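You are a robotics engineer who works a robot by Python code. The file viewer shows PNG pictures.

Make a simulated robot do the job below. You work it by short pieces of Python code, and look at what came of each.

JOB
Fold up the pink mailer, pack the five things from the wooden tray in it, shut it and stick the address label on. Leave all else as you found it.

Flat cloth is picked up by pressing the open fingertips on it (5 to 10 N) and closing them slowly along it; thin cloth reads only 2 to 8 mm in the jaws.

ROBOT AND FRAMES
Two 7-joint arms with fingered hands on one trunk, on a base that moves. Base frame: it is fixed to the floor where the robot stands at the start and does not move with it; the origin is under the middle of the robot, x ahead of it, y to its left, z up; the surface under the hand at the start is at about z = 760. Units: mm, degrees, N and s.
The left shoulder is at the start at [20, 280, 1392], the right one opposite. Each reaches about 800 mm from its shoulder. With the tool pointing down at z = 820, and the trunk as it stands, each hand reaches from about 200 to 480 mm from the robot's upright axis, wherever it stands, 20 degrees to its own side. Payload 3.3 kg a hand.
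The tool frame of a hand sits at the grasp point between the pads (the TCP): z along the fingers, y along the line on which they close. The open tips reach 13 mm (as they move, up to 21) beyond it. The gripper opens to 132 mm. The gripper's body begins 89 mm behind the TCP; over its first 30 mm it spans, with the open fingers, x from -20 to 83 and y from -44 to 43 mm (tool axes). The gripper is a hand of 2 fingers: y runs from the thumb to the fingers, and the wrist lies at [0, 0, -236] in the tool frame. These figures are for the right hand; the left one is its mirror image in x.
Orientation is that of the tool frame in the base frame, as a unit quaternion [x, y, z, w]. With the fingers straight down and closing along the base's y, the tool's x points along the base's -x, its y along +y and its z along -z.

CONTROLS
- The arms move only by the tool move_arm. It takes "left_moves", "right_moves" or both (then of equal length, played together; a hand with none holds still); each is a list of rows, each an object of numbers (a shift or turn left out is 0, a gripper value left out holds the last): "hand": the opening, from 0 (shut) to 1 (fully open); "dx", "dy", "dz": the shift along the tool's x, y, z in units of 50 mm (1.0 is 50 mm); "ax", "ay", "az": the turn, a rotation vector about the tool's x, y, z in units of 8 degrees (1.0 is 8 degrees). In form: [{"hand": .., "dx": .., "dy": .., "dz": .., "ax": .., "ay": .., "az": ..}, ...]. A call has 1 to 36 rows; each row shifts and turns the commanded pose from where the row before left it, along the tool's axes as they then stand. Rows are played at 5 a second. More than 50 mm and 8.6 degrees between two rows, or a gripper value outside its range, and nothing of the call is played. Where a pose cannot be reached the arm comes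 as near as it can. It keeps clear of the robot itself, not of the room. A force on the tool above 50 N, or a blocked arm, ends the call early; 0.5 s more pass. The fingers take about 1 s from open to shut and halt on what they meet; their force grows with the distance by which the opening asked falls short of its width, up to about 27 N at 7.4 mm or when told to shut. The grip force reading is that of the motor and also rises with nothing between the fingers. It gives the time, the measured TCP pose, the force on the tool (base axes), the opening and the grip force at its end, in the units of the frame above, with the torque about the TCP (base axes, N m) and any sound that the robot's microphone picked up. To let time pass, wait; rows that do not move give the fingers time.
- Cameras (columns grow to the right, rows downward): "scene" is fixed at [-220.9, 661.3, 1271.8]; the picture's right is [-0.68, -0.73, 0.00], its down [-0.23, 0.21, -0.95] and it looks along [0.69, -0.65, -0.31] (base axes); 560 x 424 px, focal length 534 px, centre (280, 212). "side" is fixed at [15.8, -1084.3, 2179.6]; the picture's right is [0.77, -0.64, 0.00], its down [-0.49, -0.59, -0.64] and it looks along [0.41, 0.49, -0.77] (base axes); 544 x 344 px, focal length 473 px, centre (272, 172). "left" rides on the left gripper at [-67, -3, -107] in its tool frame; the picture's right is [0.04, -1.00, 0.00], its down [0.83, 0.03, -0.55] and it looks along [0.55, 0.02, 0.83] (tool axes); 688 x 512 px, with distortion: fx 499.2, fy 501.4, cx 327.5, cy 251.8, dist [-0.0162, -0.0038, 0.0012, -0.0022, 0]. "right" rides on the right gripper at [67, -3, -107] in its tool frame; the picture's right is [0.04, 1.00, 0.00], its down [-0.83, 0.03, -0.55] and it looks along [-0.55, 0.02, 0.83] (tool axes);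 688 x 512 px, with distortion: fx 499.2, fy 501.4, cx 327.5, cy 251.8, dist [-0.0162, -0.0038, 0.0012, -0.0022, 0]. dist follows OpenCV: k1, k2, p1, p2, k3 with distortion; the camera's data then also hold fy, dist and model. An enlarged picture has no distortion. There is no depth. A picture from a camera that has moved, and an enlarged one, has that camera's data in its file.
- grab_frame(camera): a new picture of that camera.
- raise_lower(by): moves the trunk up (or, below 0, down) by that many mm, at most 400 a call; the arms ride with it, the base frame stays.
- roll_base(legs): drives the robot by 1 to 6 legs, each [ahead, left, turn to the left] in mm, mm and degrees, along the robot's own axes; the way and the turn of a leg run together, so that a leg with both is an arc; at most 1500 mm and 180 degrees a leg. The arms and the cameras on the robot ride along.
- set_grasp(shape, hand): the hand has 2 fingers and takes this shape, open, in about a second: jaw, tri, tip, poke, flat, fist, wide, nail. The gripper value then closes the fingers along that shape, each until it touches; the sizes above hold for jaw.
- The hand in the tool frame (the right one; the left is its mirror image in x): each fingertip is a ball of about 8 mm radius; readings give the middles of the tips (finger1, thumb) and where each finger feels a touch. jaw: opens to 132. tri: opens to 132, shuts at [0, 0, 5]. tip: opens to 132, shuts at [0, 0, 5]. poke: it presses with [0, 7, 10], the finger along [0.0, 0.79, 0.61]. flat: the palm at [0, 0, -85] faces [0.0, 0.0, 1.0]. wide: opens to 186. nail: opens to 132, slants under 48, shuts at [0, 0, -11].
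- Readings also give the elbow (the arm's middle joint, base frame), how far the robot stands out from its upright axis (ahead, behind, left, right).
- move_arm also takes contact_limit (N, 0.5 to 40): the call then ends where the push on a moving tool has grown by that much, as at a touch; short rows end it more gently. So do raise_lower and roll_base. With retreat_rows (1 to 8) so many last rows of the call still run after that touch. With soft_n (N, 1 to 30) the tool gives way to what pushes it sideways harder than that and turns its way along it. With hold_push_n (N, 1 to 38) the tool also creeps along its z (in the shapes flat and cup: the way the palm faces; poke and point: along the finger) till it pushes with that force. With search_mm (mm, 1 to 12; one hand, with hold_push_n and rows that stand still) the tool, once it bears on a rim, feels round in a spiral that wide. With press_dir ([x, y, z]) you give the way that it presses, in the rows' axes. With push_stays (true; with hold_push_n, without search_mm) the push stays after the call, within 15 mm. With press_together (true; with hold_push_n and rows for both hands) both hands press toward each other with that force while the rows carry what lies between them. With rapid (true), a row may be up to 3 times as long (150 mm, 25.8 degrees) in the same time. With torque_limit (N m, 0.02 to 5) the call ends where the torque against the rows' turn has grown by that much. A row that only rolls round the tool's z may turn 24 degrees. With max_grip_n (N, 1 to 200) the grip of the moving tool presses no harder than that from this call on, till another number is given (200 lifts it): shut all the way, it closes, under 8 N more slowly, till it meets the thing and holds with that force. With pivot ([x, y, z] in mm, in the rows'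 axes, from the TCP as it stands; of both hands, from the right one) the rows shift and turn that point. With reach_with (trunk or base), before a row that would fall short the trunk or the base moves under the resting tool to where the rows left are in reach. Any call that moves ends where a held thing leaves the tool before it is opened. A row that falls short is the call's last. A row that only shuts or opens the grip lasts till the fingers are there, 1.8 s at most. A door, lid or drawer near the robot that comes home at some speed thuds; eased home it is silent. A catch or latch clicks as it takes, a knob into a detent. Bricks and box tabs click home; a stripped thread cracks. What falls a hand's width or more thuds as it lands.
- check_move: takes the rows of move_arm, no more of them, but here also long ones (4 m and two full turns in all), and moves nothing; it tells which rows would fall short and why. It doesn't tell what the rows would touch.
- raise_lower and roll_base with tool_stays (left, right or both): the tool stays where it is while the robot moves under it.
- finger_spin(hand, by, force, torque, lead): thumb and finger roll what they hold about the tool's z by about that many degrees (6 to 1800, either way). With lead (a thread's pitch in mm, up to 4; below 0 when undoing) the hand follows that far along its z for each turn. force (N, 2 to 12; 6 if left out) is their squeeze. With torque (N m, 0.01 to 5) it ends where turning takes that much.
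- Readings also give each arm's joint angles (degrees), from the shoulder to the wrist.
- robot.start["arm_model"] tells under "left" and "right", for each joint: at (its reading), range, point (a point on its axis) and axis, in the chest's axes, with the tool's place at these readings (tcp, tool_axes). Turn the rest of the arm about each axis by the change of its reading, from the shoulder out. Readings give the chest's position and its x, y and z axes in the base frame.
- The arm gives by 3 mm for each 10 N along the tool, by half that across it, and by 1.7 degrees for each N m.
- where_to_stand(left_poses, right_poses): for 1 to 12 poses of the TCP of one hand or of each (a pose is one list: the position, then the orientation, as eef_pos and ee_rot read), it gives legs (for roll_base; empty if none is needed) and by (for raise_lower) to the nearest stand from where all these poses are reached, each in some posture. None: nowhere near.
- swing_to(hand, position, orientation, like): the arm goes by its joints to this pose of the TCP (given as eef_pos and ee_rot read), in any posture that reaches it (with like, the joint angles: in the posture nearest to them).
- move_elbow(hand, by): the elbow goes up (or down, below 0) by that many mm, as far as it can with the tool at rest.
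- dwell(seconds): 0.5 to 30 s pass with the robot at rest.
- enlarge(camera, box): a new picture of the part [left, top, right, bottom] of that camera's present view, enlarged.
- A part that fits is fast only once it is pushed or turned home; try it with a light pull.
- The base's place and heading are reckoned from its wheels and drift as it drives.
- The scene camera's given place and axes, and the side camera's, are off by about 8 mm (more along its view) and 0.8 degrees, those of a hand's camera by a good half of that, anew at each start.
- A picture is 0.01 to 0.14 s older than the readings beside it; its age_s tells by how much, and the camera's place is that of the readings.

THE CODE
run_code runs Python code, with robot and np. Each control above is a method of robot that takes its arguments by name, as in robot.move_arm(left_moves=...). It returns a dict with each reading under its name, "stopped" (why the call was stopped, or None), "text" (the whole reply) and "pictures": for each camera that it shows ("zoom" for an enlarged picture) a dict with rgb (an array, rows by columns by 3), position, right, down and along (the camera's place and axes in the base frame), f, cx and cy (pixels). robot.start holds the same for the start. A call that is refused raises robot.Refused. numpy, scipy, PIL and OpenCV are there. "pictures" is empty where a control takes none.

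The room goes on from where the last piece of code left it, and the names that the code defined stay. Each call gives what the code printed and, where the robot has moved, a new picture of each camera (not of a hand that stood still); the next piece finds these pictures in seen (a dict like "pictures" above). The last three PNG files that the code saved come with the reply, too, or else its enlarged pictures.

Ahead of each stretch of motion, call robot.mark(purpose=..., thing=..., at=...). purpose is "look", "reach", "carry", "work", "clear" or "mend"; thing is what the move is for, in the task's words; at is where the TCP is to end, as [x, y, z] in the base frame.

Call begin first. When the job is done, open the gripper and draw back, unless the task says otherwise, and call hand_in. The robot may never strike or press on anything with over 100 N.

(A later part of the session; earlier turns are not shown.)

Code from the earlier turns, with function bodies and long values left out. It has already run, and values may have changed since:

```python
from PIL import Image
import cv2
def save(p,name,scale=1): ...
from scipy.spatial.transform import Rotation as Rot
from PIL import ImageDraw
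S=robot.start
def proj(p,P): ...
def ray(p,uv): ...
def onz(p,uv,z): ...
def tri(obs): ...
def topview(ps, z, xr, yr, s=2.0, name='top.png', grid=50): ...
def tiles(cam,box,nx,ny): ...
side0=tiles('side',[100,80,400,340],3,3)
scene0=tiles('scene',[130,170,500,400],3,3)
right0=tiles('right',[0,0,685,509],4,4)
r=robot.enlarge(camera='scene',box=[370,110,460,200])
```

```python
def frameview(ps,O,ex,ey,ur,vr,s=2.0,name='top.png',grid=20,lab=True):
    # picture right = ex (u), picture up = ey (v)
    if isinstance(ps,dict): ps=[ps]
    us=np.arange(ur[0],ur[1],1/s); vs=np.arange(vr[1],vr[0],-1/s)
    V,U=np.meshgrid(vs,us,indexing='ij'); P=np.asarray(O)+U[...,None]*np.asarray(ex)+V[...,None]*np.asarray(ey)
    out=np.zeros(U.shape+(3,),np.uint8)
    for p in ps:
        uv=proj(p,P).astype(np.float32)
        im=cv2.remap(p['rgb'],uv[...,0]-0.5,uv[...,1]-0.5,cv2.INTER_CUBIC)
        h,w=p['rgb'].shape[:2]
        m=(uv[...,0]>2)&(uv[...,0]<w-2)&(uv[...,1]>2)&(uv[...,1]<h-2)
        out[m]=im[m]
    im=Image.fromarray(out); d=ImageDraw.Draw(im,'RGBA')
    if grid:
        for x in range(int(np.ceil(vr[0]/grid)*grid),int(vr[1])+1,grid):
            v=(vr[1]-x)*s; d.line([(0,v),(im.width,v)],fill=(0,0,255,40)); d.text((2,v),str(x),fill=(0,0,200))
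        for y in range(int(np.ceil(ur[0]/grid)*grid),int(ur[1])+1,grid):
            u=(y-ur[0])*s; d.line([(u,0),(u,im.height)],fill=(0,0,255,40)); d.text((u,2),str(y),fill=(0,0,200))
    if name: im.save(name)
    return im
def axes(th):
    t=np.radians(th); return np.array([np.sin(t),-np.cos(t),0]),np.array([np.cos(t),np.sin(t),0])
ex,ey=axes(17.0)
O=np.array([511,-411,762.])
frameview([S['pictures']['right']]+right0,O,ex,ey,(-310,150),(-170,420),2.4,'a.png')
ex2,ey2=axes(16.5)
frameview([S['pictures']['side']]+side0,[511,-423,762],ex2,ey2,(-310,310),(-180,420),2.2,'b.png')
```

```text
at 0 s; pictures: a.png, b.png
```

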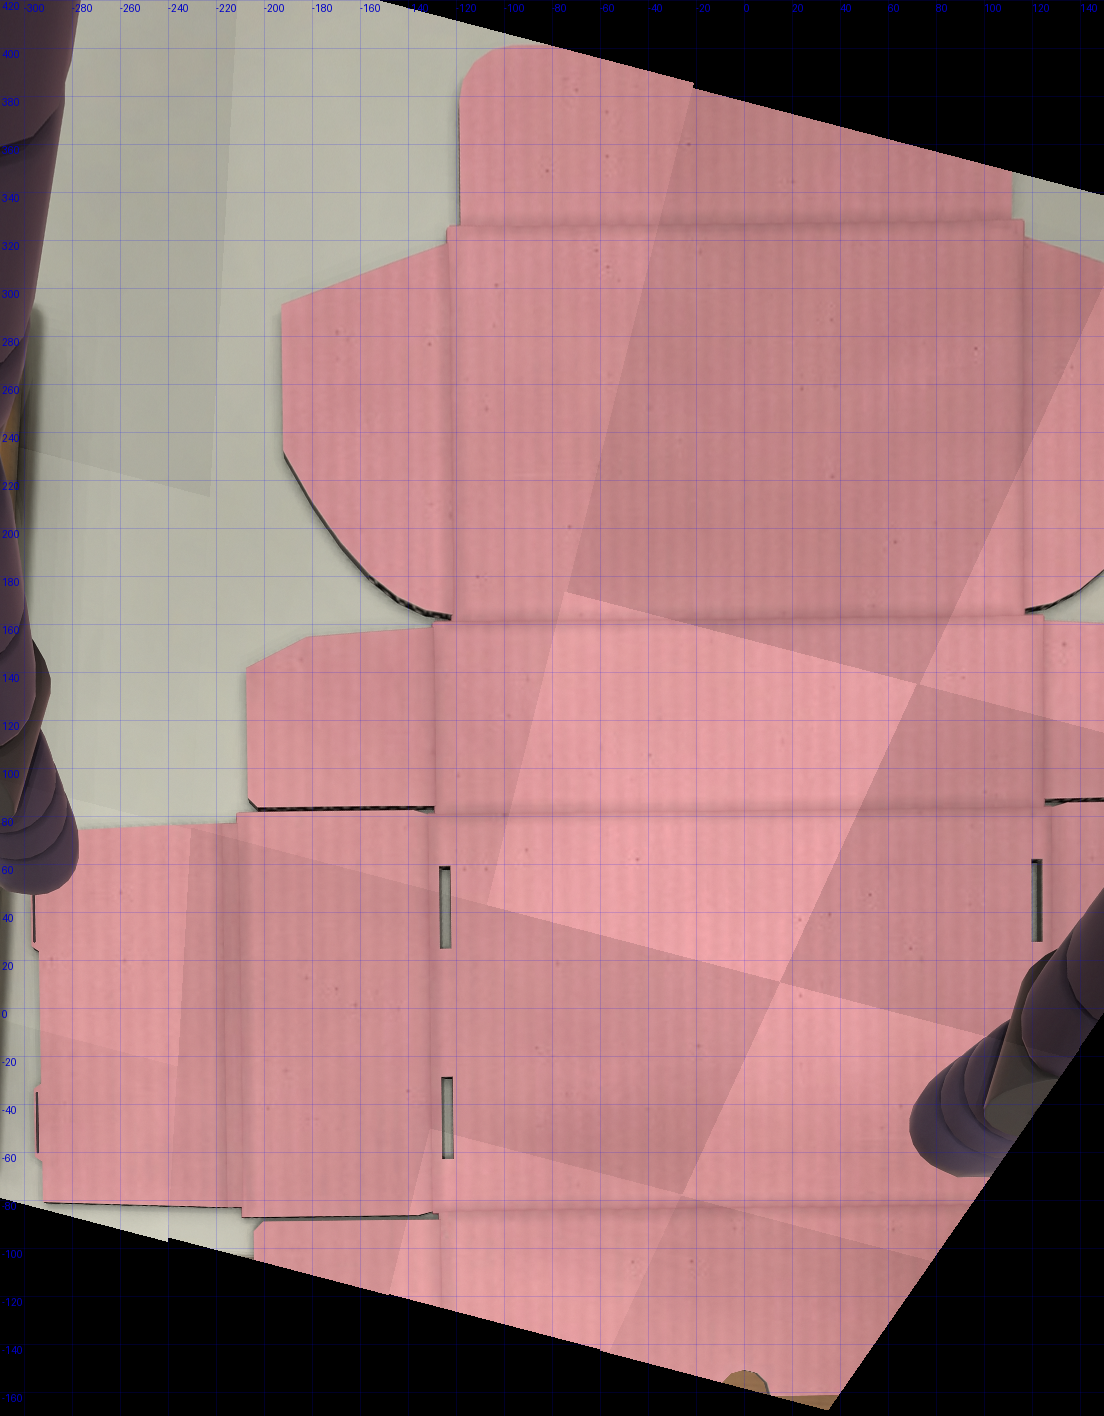

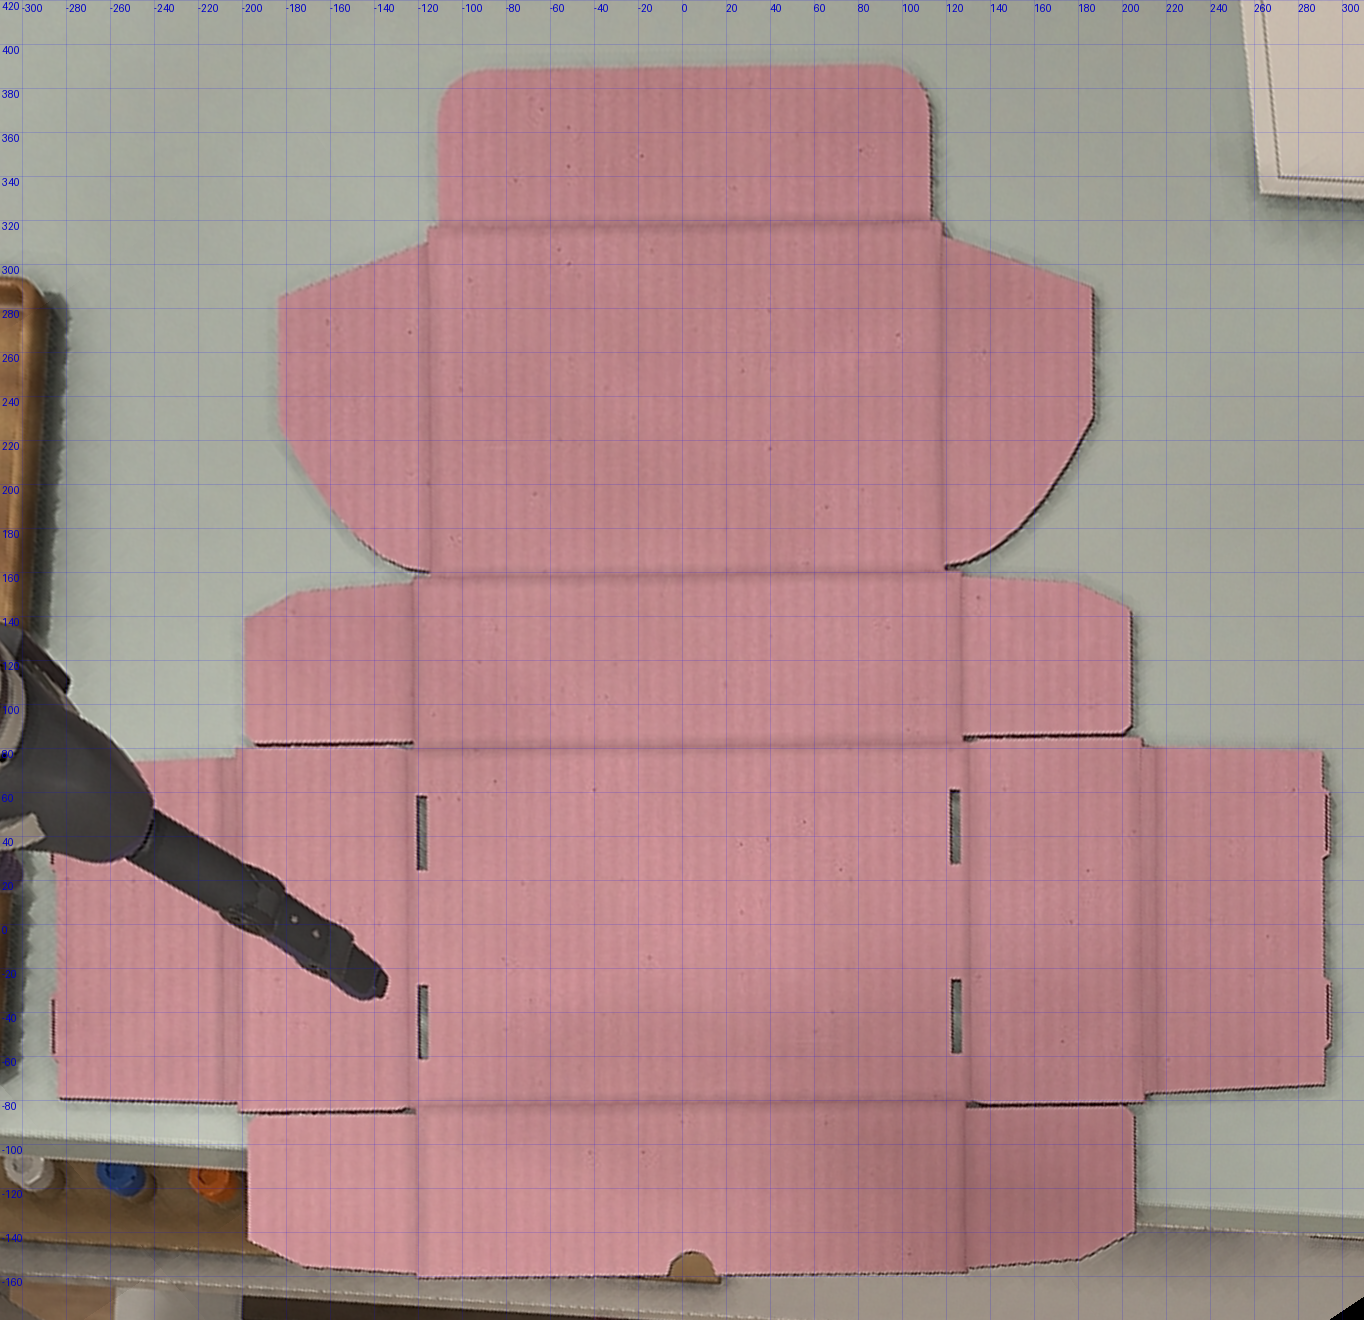

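```python
r=robot.enlarge(camera='side',box=[0,110,300,344]); save(r['pictures']['zoom'],'a.png',2.2)
r=robot.enlarge(camera='scene',box=[240,160,560,424]); save(r['pictures']['zoom'],'b.png',2)
r=robot.enlarge(camera='side',box=[200,0,544,220]); save(r['pictures']['zoom'],'c.png',2.2)
def quat(R): return Rot.from_matrix(R).as_quat()
down=lambda th: quat(Rot.from_euler('z',th,degrees=True).as_matrix()@np.diag([-1,1,-1.]))
for v in (0,100,200,330):
    pl=list(O+v*ey-120*ex+[0,0,10])+list(down(17)); pr=list(O+v*ey+120*ex+[0,0,10])+list(down(17))
    print(v,robot.where_to_stand(left_poses=[pl],right_poses=[pr])['text'])
```

```text
0 legs: [[75.0, -300.0, 0.0]]
by: -400.0
100 legs: [[150.0, -375.0, 0.0]]
by: -400.0
200 legs: None
by: None
330 legs: None
by: None
at 0 s; pictures: scene, side, a.png, b.png, c.png
```

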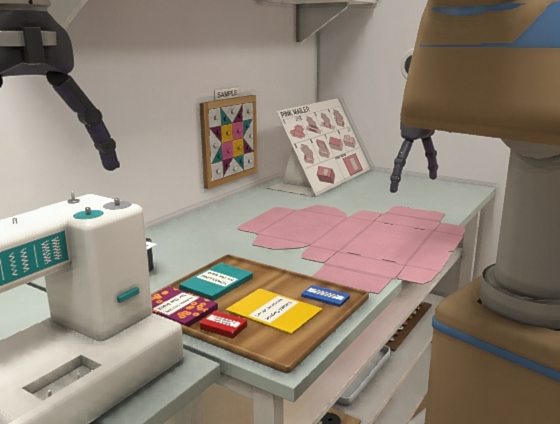

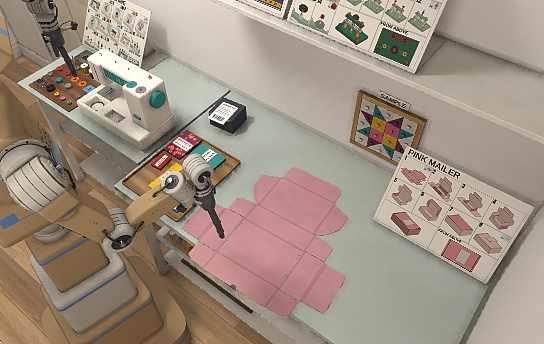

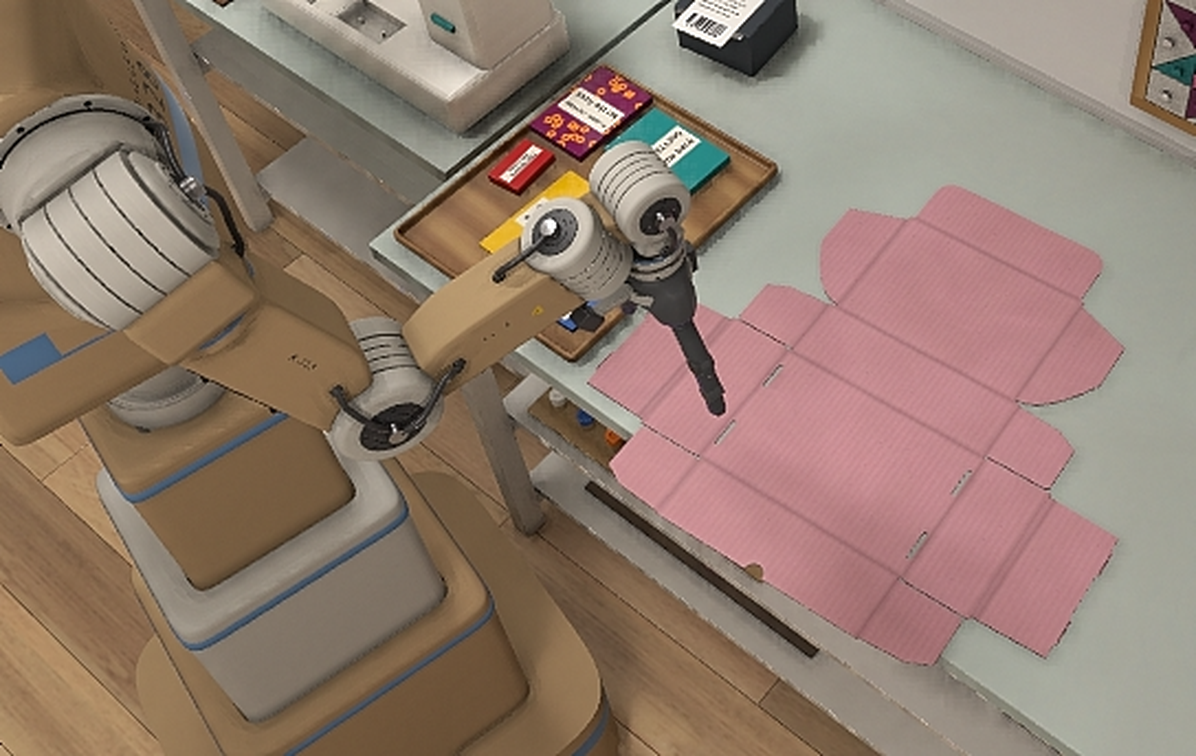

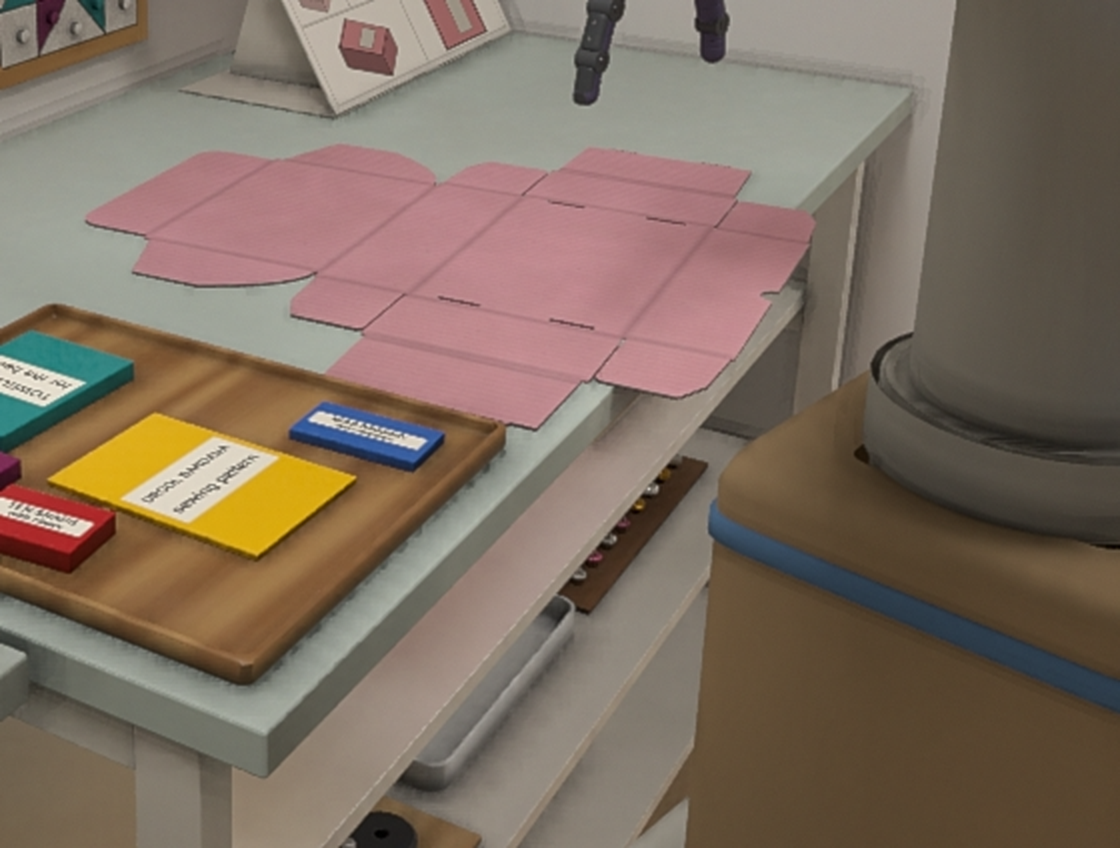

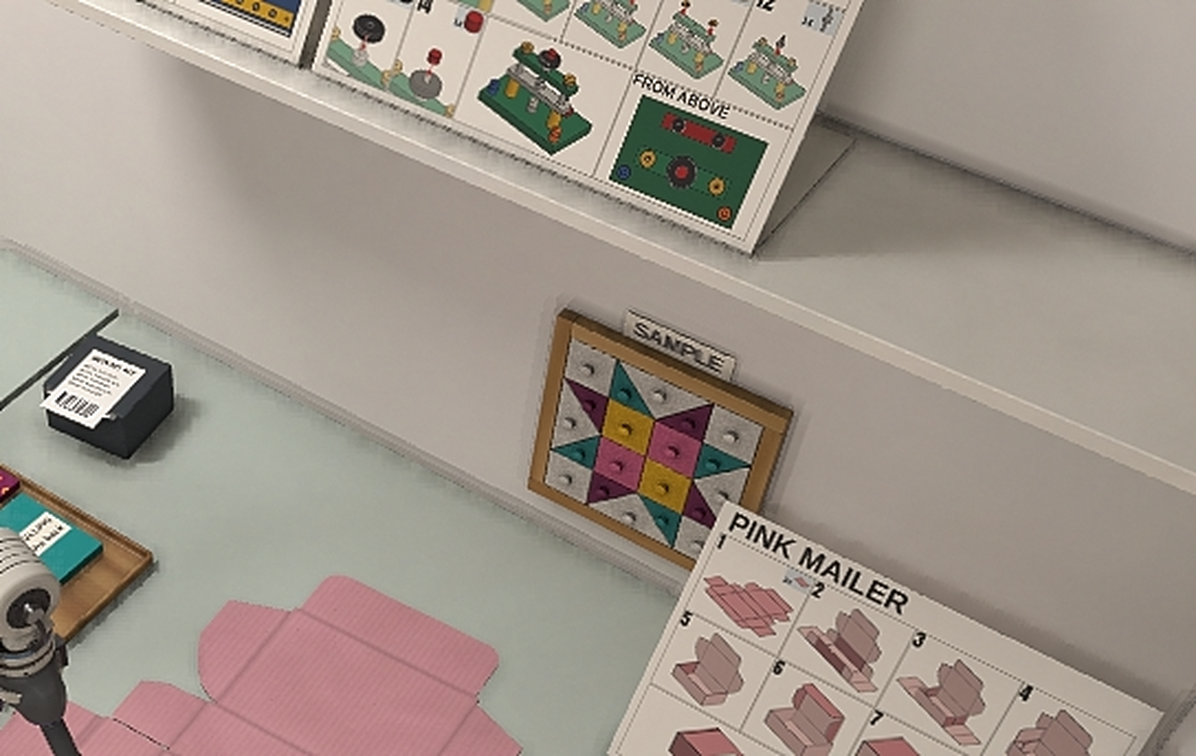

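```python
zA=robot.enlarge(camera='side',box=[110,190,350,344])['pictures']['zoom']; save(zA,'a.png',2.2)
zB=robot.enlarge(camera='left',box=[380,0,688,240])['pictures']['zoom']; save(zB,'b.png',1.6)
zC=robot.enlarge(camera='scene',box=[240,270,460,424])['pictures']['zoom']; save(zC,'c.png',2)
```

```text
at 0 s; pictures: a.png, b.png, c.png
```

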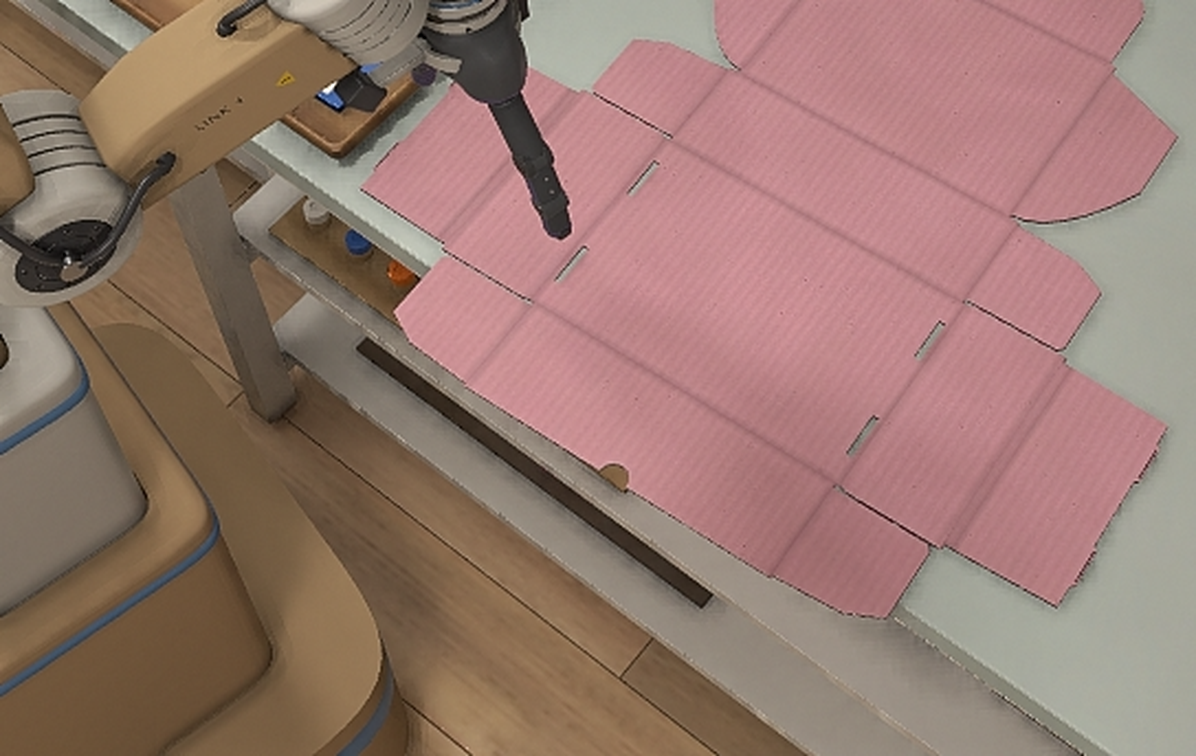

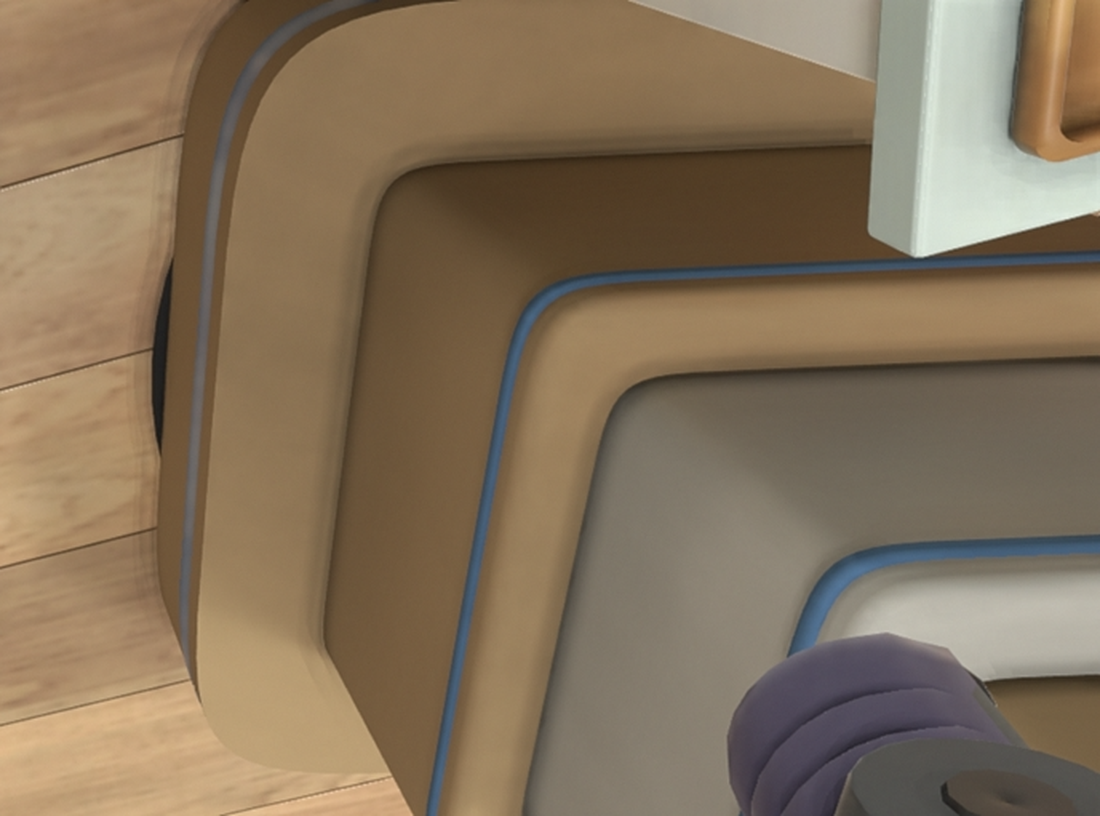

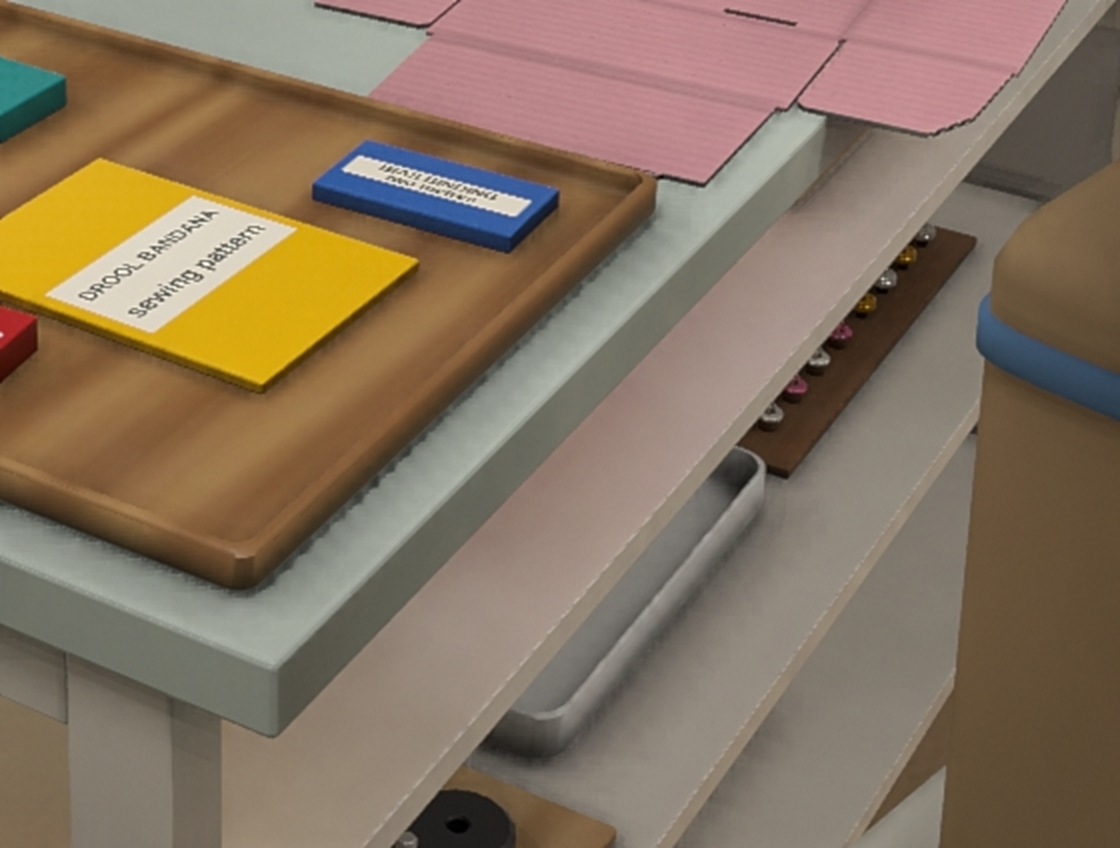

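```python
from scipy.optimize import least_squares
AM=S['arm_model']
def fk(arm,q,full=False):
    m=AM[arm]; R=np.eye(3); t=np.zeros(3); pts=[]; axs=[]
    for i in range(7):
        p=np.array(m['point'][i]); a=np.array(m['axis'][i]); a=a/np.linalg.norm(a)
        pts.append(R@p+t); axs.append(R@a)
        Ri=Rot.from_rotvec(a*np.radians(q[i]-m['at'][i])).as_matrix()
        t=R@(p-Ri@p)+t; R=R@Ri
    P=R@np.array(m['tcp'])+t; Rt=R@np.array(m['tool_axes']).T
    return (P,Rt,np.array(pts),np.array(axs)) if full else (P,Rt)
for a in ('left','right'):
    P,R,pts,axs=fk(a,S[a+'_joint angles'],True)
    C=np.array(S['chest axes']).T
    print(a,(C@P+S['chest position']).round(1),S[a+'_eef_pos'],(C@R).round(3))
    print(fk(a,[0]*7,True)[2].round(0),fk(a,[0]*7,True)[3].round(2),fk(a,[0]*7)[0].round(0),fk(a,[0]*7)[1].round(2))
zs=[robot.enlarge(camera='side',box=b)['pictures']['zoom'] for b in ([170,190,260,247],[20,30,110,87])]
save(zs[0],'a.png',2); save(zs[1],'b.png',2)
zc=robot.enlarge(camera='scene',box=[60,95,155,185])['pictures']['zoom']; save(zc,'c.png',2)
```

```text
left [ 316.4  469.1 1132.1] [319.9, 472.2, 1130.1] [[-1.    -0.     0.002]
 [-0.     1.     0.   ]
 [-0.002  0.    -1.   ]]
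[[  16.  213.    1.]
 [  16.  279.    1.]
 [  16.  279.  -86.]
 [  45.  279. -290.]
 [  17.  279. -488.]
 [  18.  279. -559.]
 [  18.  279. -614.]] [[ 0. -1. -0.]
 [ 1. -0.  0.]
 [-0. -0.  1.]
 [-0. -1. -0.]
 [ 1. -0.  0.]
 [-0. -1. -0.]
 [-0. -0.  1.]] [  18.  279. -795.] [[ 0.  1.  0.]
 [ 1. -0.  0.]
 [ 0.  0. -1.]]
right [ 379.2 -311.   964.1] [382.1, -309.5, 962.5] [[-1.     0.001  0.002]
 [ 0.001  1.     0.   ]
 [-0.002  0.    -1.   ]]
[[  16. -216.    1.]
 [  16. -282.    1.]
 [  16. -282.  -87.]
 [  45. -282. -290.]
 [  17. -281. -489.]
 [  18. -281. -559.]
 [  18. -281. -614.]] [[ 0. -1. -0.]
 [-1. -0. -0.]
 [ 0.  0. -1.]
 [ 0. -1. -0.]
 [-1. -0. -0.]
 [ 0. -1. -0.]
 [ 0.  0. -1.]] [  18. -281. -796.] [[ 0.  1.  0.]
 [ 1. -0.  0.]
 [ 0.  0. -1.]]
at 0 s; pictures: a.png, b.png, c.png
```

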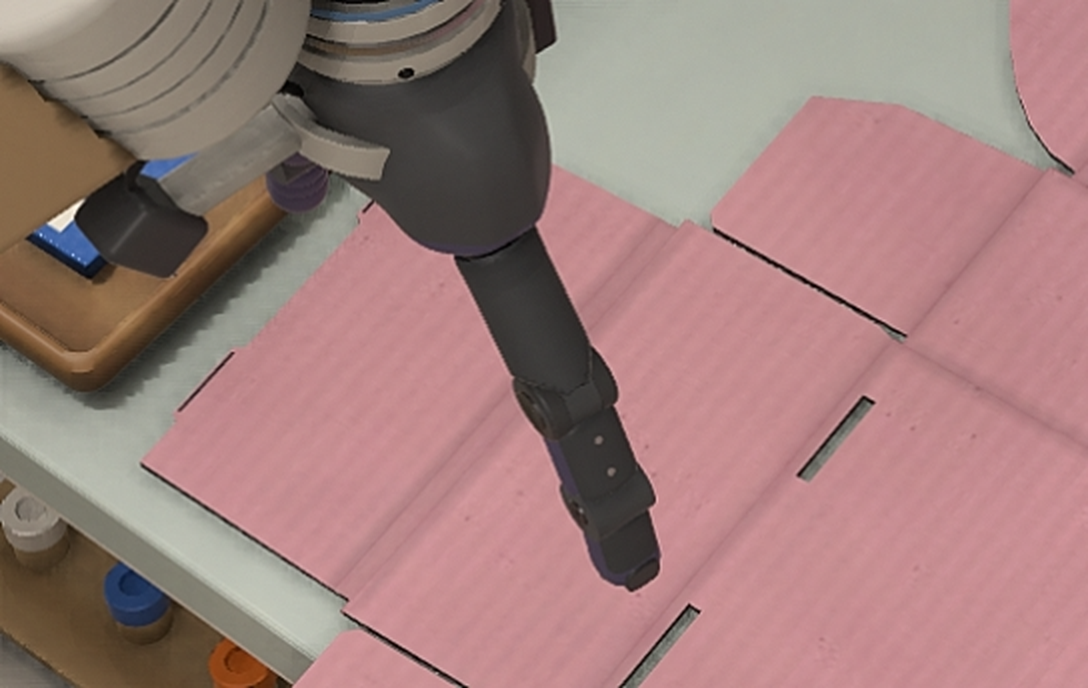

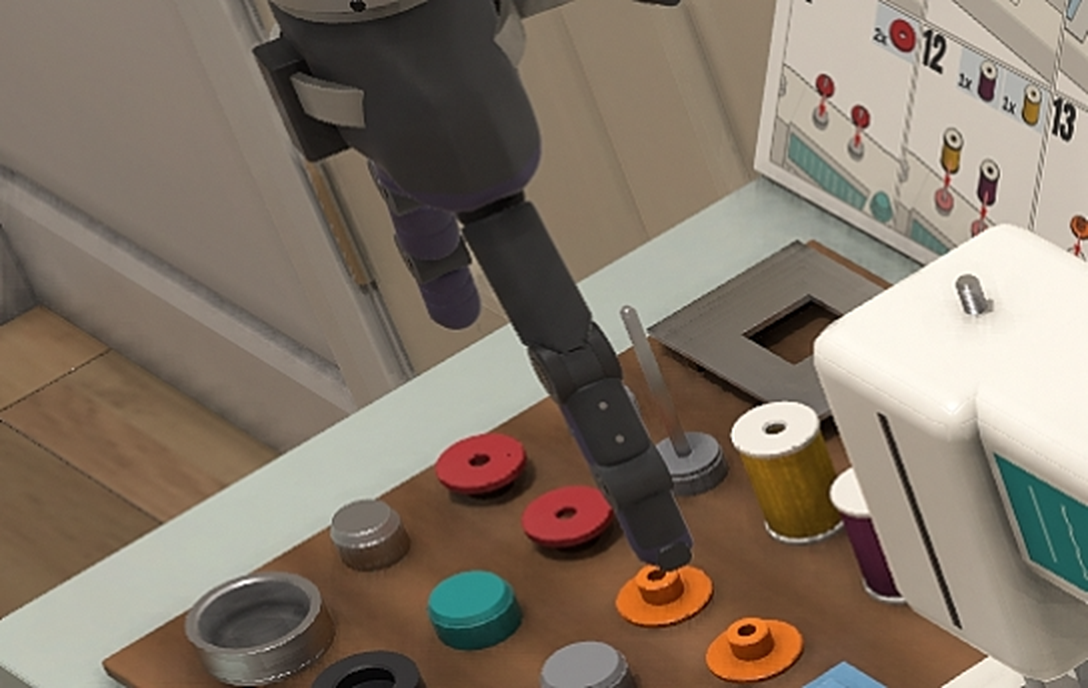

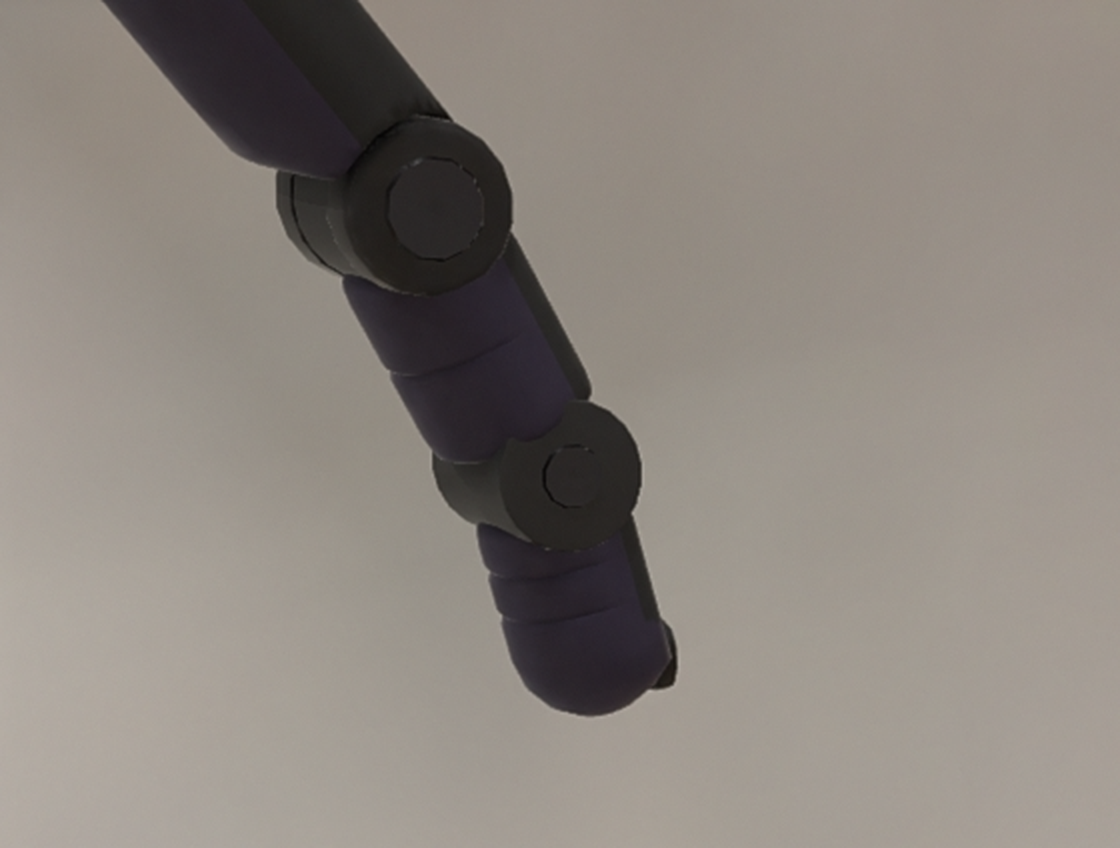

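```python
n13=np.array([np.cos(np.radians(13.5)),np.sin(np.radians(13.5)),0])
for uv in [(250,408),(271,421),(297,400)]:
    P=onz(zA,np.array(uv)/2.2,0); print('leg foot',P.round(0),(P@n13).round(0))
for uv in [(897,615),(1080,745),(372,255)]:
    P=onz(zA,np.array(uv)/2.2,760); print('table edge',P.round(0),(P@n13).round(0))
P=onz(zB,np.array([921,255])/1.6,760);print('corner by left cam',P.round(0),(P@n13).round(0))
P=onz(zC,np.array([277,666])/2,760);print('corner by scene cam',P.round(0),(P@n13).round(0))
# base top outline
for z in (150,200,250):
    print(z,[onz(zB,np.array(uv)/1.6,z).round(0)[:2] for uv in [(215,400),(500,2),(260,765)]],[onz(zA,np.array(uv)/2.2,z).round(0)[:2] for uv in [(200,390),(320,530),(375,700)]])
# shelf edges: line-plane intersection from two cams
def line3(p1,a1,b1,p2,a2,b2):
    n1=np.cross(ray(p1,a1),ray(p1,b1)); n2=np.cross(ray(p2,a2),ray(p2,b2)); d=np.cross(n1,n2); d/=np.linalg.norm(d)
    X=np.linalg.solve(np.array([n1,n2,[0,1,0]]),[n1@p1['position'],n2@p2['position'],-300]); return X,d
X,d=line3(zA,np.array([240,222])/2.2,np.array([940,755])/2.2,zC,np.array([345,848])/2,np.array([1100,5])/2);print('upper shelf',X.round(0),d.round(2),X@n13)
X,d=line3(zA,np.array([278,340])/2.2,np.array([830,750])/2.2,zC,np.array([625,845])/2,np.array([975,405])/2);print('lower shelf',X.round(0),d.round(2),X@n13)
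```

```text
leg foot [303. 161.   0.] 332.0
leg foot [312. 134.   0.] 334.0
leg foot [345. 138.   0.] 368.0
table edge [ 443. -661.  760.] 276.0
table edge [ 475. -795.  760.] 276.0
table edge [ 331. -225.  760.] 270.0
corner by left cam [258. 179. 760.] 292.0
corner by scene cam [272. 171. 760.] 304.0
150 [array([ 17., 246.]), array([248.,  98.]), array([-267.,  190.])] [array([256., 123.]), array([268., -75.]), array([ 219., -243.])]
200 [array([ 34., 257.]), array([254., 115.]), array([-237.,  203.])] [array([250.,  93.]), array([ 261., -100.]), array([ 214., -264.])]
250 [array([ 51., 267.]), array([261., 132.]), array([-207.,  216.])] [array([244.,  63.]), array([ 255., -125.]), array([ 209., -285.])]
upper shelf [ 291. -300.  812.] [ 0.19 -0.98  0.06] 213.1069591609297
lower shelf [ 273. -300.  714.] [ 0.27 -0.96 -0.12] 195.17227324566852
at 0 s; pictures: none, as the robot has not moved
```

```python
LIM={a:np.array(AM[a]['range']) for a in AM}
_pre={a:(np.array(AM[a]['point']),np.array(AM[a]['axis'])/np.linalg.norm(AM[a]['axis'],axis=1)[:,None],np.array(AM[a]['at']),np.array(AM[a]['tcp']),Rot.from_matrix(np.array(AM[a]['tool_axes']).T).as_matrix()) for a in AM}
def rod(a,t):
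    K=np.array([[0,-a[2],a[1]],[a[2],0,-a[0]],[-a[1],a[0],0]]); return np.eye(3)+np.sin(t)*K+(1-np.cos(t))*K@K
def fk(arm,q,full=False):
    pt,ax,at,tcp,TA=_pre[arm]; R=np.eye(3); t=np.zeros(3); pts=[]; axs=[]
    for i in range(7):
        pts.append(R@pt[i]+t); axs.append(R@ax[i])
        Ri=rod(ax[i],np.radians(q[i]-at[i])); t=R@(pt[i]-Ri@pt[i])+t; R=R@Ri
    return (R@tcp+t,R@TA,np.array(pts),np.array(axs)) if full else (R@tcp+t,R@TA)
def ik(arm,P,R,q0,margin=4,it=80,center=0.0):
    q=np.array(q0,float); lo=LIM[arm][:,0]+margin; hi=LIM[arm][:,1]-margin
    for k in range(it):
        p,r,pts,axs=fk(arm,q,True)
        e=np.r_[P-p,200*Rot.from_matrix(R@r.T).as_rotvec()]
        if np.linalg.norm(e)<0.3 and (center==0 or k>25): break
        J=np.vstack([np.cross(axs,p-pts).T,200*axs.T])
        n=np.linalg.norm(e); e2=e*min(1,80/max(n,1e-9))
        free=np.ones(7,bool)
        for _ in range(3):
            Jf=J*free; Ji=Jf.T@np.linalg.inv(Jf@Jf.T+150*np.eye(6)); dq=np.degrees(Ji@e2)
            if center and k<25:
                g=-(((q-(lo+hi)/2)/((hi-lo)/2))**3)*center*free
                dq=dq+(np.eye(7)-np.linalg.pinv(Jf)@Jf)@g
            bad=((q+dq<lo)&(q<=lo+1e-6))|((q+dq>hi)&(q>=hi-1e-6))
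            if not (bad&free).any(): break
            free&=~bad
        q=np.clip(q+dq,lo,hi)
    p,r,pts,axs=fk(arm,q,True)
    return q,float(np.linalg.norm(np.r_[P-p,200*Rot.from_matrix(R@r.T).as_rotvec()])),pts
def ori(az,el,roll=0):
    """tool frame in (u,v,w): z points to azimuth az (0=+v, +90=-u i.e. left), el deg below horizontal.
    roll=0: y horizontal, x on the upper side. roll turns about tool z."""
    a=np.radians(az); e=np.radians(el)
    h=np.array([-np.sin(a),np.cos(a),0]); z=h*np.cos(e)+np.array([0,0,-np.sin(e)])
    x=h*np.sin(e)+np.array([0,0,np.cos(e)]); y=np.cross(z,x)
    return np.array([x,y,z]).T@rod([0,0,1],np.radians(roll))
def oriL(az,el,roll=0): return ori(az,el,180+roll)
B2C=np.array([[0,1,0],[-1,0,0],[0,0,1.]])
seeds=[[15,20,0,90,0,-60,0],[0,60,0,90,-30,-30,0],[-30,100,16,110,-60,18,0],[40,40,-40,80,0,-80,0],[30,70,40,80,0,-60,0],[60,10,0,50,0,-90,0]]
def reach(arm,p,R,dv,zs,du=0):
    P=B2C@(np.array(p,float)+[-du,dv,0]); P[2]+=762-zs
    best=None
    for s in seeds:
        q,e,pts=ik(arm,P,B2C@R,s,center=8)
        m=min((q-LIM[arm][:,0]).min(),(LIM[arm][:,1]-q).min())
        sc=e*10-m
        if best is None or sc<best[0]: best=(sc,q,e,m,pts)
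    return best[1:]
tests={'holdL':('left',[-50,0,8],oriL(-70,45)),'frontR':('right',[20,-150,-12],ori(50,40)),'frontR2':('right',[20,-60,55],ori(50,40)),
'scoopSide':('right',[280,0,8],ori(90,70)),'rollTop':('right',[130,0,140],ori(90,80)),'pinch':('right',[125,0,25],ori(90,90,90)),'pinch2':('right',[125,0,25],ori(90,90,-90)),
'wing':('right',[185,250,8],ori(60,45)),'wingD':('right',[185,240,8],ori(20,60,70)),'ear':('right',[200,110,8],ori(90,75)),'lidtop':('right',[0,60,300],ori(30,10)),'lidclose':('right',[0,-60,150],ori(30,70))}
for dv in (385,):
  for zs in (1250,1150,1050):
    print('--',dv,zs)
    for k,(a,p,R) in tests.items():
        q,e,m,pts=reach(a,p,R,dv,zs); print(k,'err %.0f'%e,'margin %.0f'%m,q.round(0),'elbow',(pts[3]+[0,0,zs]).round(0),'wrist',(pts[5]+[0,0,zs]).round(0))
```

```text
-- 385 1250
holdL err 0 margin 35 [ 23.  21. -41.  81. -49. -21. 114.] elbow [ 145.  366. 1004.] wrist [328. 207. 937.]
frontR err 0 margin 38 [-19.  18. -45. 106.  -1. -30.  89.] elbow [ -54. -353.  976.] wrist [ 119. -159.  902.]
frontR2 err 0 margin 33 [ -4.  17. -38. 111. -21. -45. 107.] elbow [  22. -349.  966.] wrist [ 209. -159.  969.]
scoopSide err 0 margin 16 [ 51.  42. -68.  72. -68.  -6. 109.] elbow [ 207. -456. 1113.] wrist [ 385. -361.  992.]
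rollTop err 44 margin 4 [  15.  -19.   -1.  104.  -16. -111.   20.] elbow [ 115. -186.  992.] wrist [ 359. -176. 1104.]
pinch err 0 margin 12 [  21.   -7.  -29.   81.   19. -103.  100.] elbow [ 143. -234.  991.] wrist [ 385. -125. 1023.]
pinch2 err 0 margin 12 [  20.   -8.  -23.   82.    3. -103.  -69.] elbow [ 139. -231.  990.] wrist [ 385. -125. 1023.]
wing err 87 margin 16 [ 52.  -7.  58.  36.  -0. -62.  -7.] elbow [ 255. -269. 1082.] wrist [ 493. -353.  986.]
wingD err 9 margin 16 [ 51.  -7.   9.  20.   0. -42. 137.] elbow [ 259. -249. 1091.] wrist [ 503. -226.  978.]
ear err 0 margin 24 [ 49.   1.   7.  28. -42. -74.  35.] elbow [ 253. -292. 1080.] wrist [ 495. -261.  998.]
lidtop err 0 margin 21 [ 10.   5. -48. 123.  22. -48.  87.] elbow [  87. -283.  967.] wrist [ 243. -116. 1103.]
lidclose err 0 margin 4 [  17.   -8.  -48.  112.    2. -111.  108.] elbow [ 118. -219.  984.] wrist [ 255.  -40. 1134.]
-- 385 1150
holdL err 0 margin 28 [ 38.  32. -53. 102. -54. -22. 144.] elbow [190. 412. 957.] wrist [328. 207. 937.]
frontR err 0 margin 16 [-31.   6. -28. 128. -18. -51.  82.] elbow [-110. -297.  887.] wrist [ 119. -159.  902.]
frontR2 err 0 margin 16 [ 20.  26. -49. 128. -48. -58. 156.] elbow [ 127. -389.  902.] wrist [ 209. -159.  969.]
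scoopSide err 0 margin 16 [ 75.  50. -88.  91. -68.   6. 129.] elbow [ 216. -488. 1097.] wrist [ 385. -361.  992.]
rollTop err 57 margin 4 [-62. 143.  60. 115. -47.  16. 168.] elbow [ 241. -438. 1255.] wrist [ 357. -249. 1132.]
pinch err 111 margin 4 [  11.    8.  -41.  108.   36. -111.   98.] elbow [  92. -302.  869.] wrist [ 299. -163.  944.]
pinch2 err 0 margin 14 [  93.    9. -111.   87.  -70.    5.   78.] elbow [ 308. -299. 1159.] wrist [ 385. -125. 1023.]
wing err 13 margin 17 [ 63.  -2.  52.  19.  -0. -66.   1.] elbow [ 283. -293. 1032.] wrist [ 536. -329.  943.]
wingD err 0 margin 32 [  74.   10.  -80.   34.  -49.  -13. -116.] elbow [ 297. -306. 1073.] wrist [ 514. -225.  975.]
ear err 0 margin 9 [  42.  -10.   12.   65.   -1. -106.   -1.] elbow [ 229. -238.  955.] wrist [ 495. -261.  998.]
lidtop err 0 margin 14 [ 28.  -4. -55. 130.  56. -69.  61.] elbow [ 166. -238.  903.] wrist [ 243. -116. 1103.]
lidclose err 56 margin 4 [   9.  -19.  -33.  124.  -21. -111.  110.] elbow [  84. -172.  888.] wrist [ 237.  -72. 1082.]
-- 385 1050
holdL err 0 margin 4 [ 53.  34. -53. 114. -67. -19. 168.] elbow [231. 421. 913.] wrist [328. 207. 937.]
frontR err 27 margin 4 [-15.  12. -46. 140.  -0. -71.  86.] elbow [ -40. -321.  766.] wrist [ 130. -145.  881.]
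frontR2 err 3 margin 4 [  -4.  -19.  -30.  140.   14. -101.   50.] elbow [  22. -173.  779.] wrist [ 212. -158.  969.]
scoopSide err 0 margin 9 [-57. 137.  36. 105. -38.  27. 151.] elbow [ 215. -469. 1155.] wrist [ 385. -361.  992.]
rollTop err 49 margin 4 [-62. 143.  82. 109. -69.  26. 168.] elbow [ 238. -435. 1165.] wrist [ 361. -240. 1122.]
pinch err 85 margin 4 [-62. 143.  61. 120. -51.  10. -96.] elbow [ 241. -437. 1155.] wrist [ 337. -243. 1029.]
pinch2 err 0 margin 14 [ 111.    9. -113.   94.  -70.   20.   84.] elbow [ 292. -302. 1145.] wrist [ 385. -125. 1023.]
wing err 0 margin 18 [  85.   13. -110.   21.  -36.   46.  154.] elbow [ 304. -320. 1018.] wrist [ 551. -330.  937.]
wingD err 0 margin 21 [  84.   15.  -77.   45.  -63.  -16. -107.] elbow [ 304. -329. 1026.] wrist [ 514. -225.  975.]
ear err 0 margin 10 [  97.   19. -104.   56.  -74.   24.  130.] elbow [ 299. -349. 1080.] wrist [ 495. -261.  998.]
lidtop err 0 margin 14 [ 52.   1. -51. 130.  31. -91.  98.] elbow [ 256. -262.  885.] wrist [ 243. -116. 1103.]
lidclose err 106 margin 4 [  16.  -19.  -36.  131.  -12. -111.  106.] elbow [ 111. -171.  797.] wrist [ 221.  -89. 1029.]
at 0 s; pictures: none, as the robot has not moved
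```

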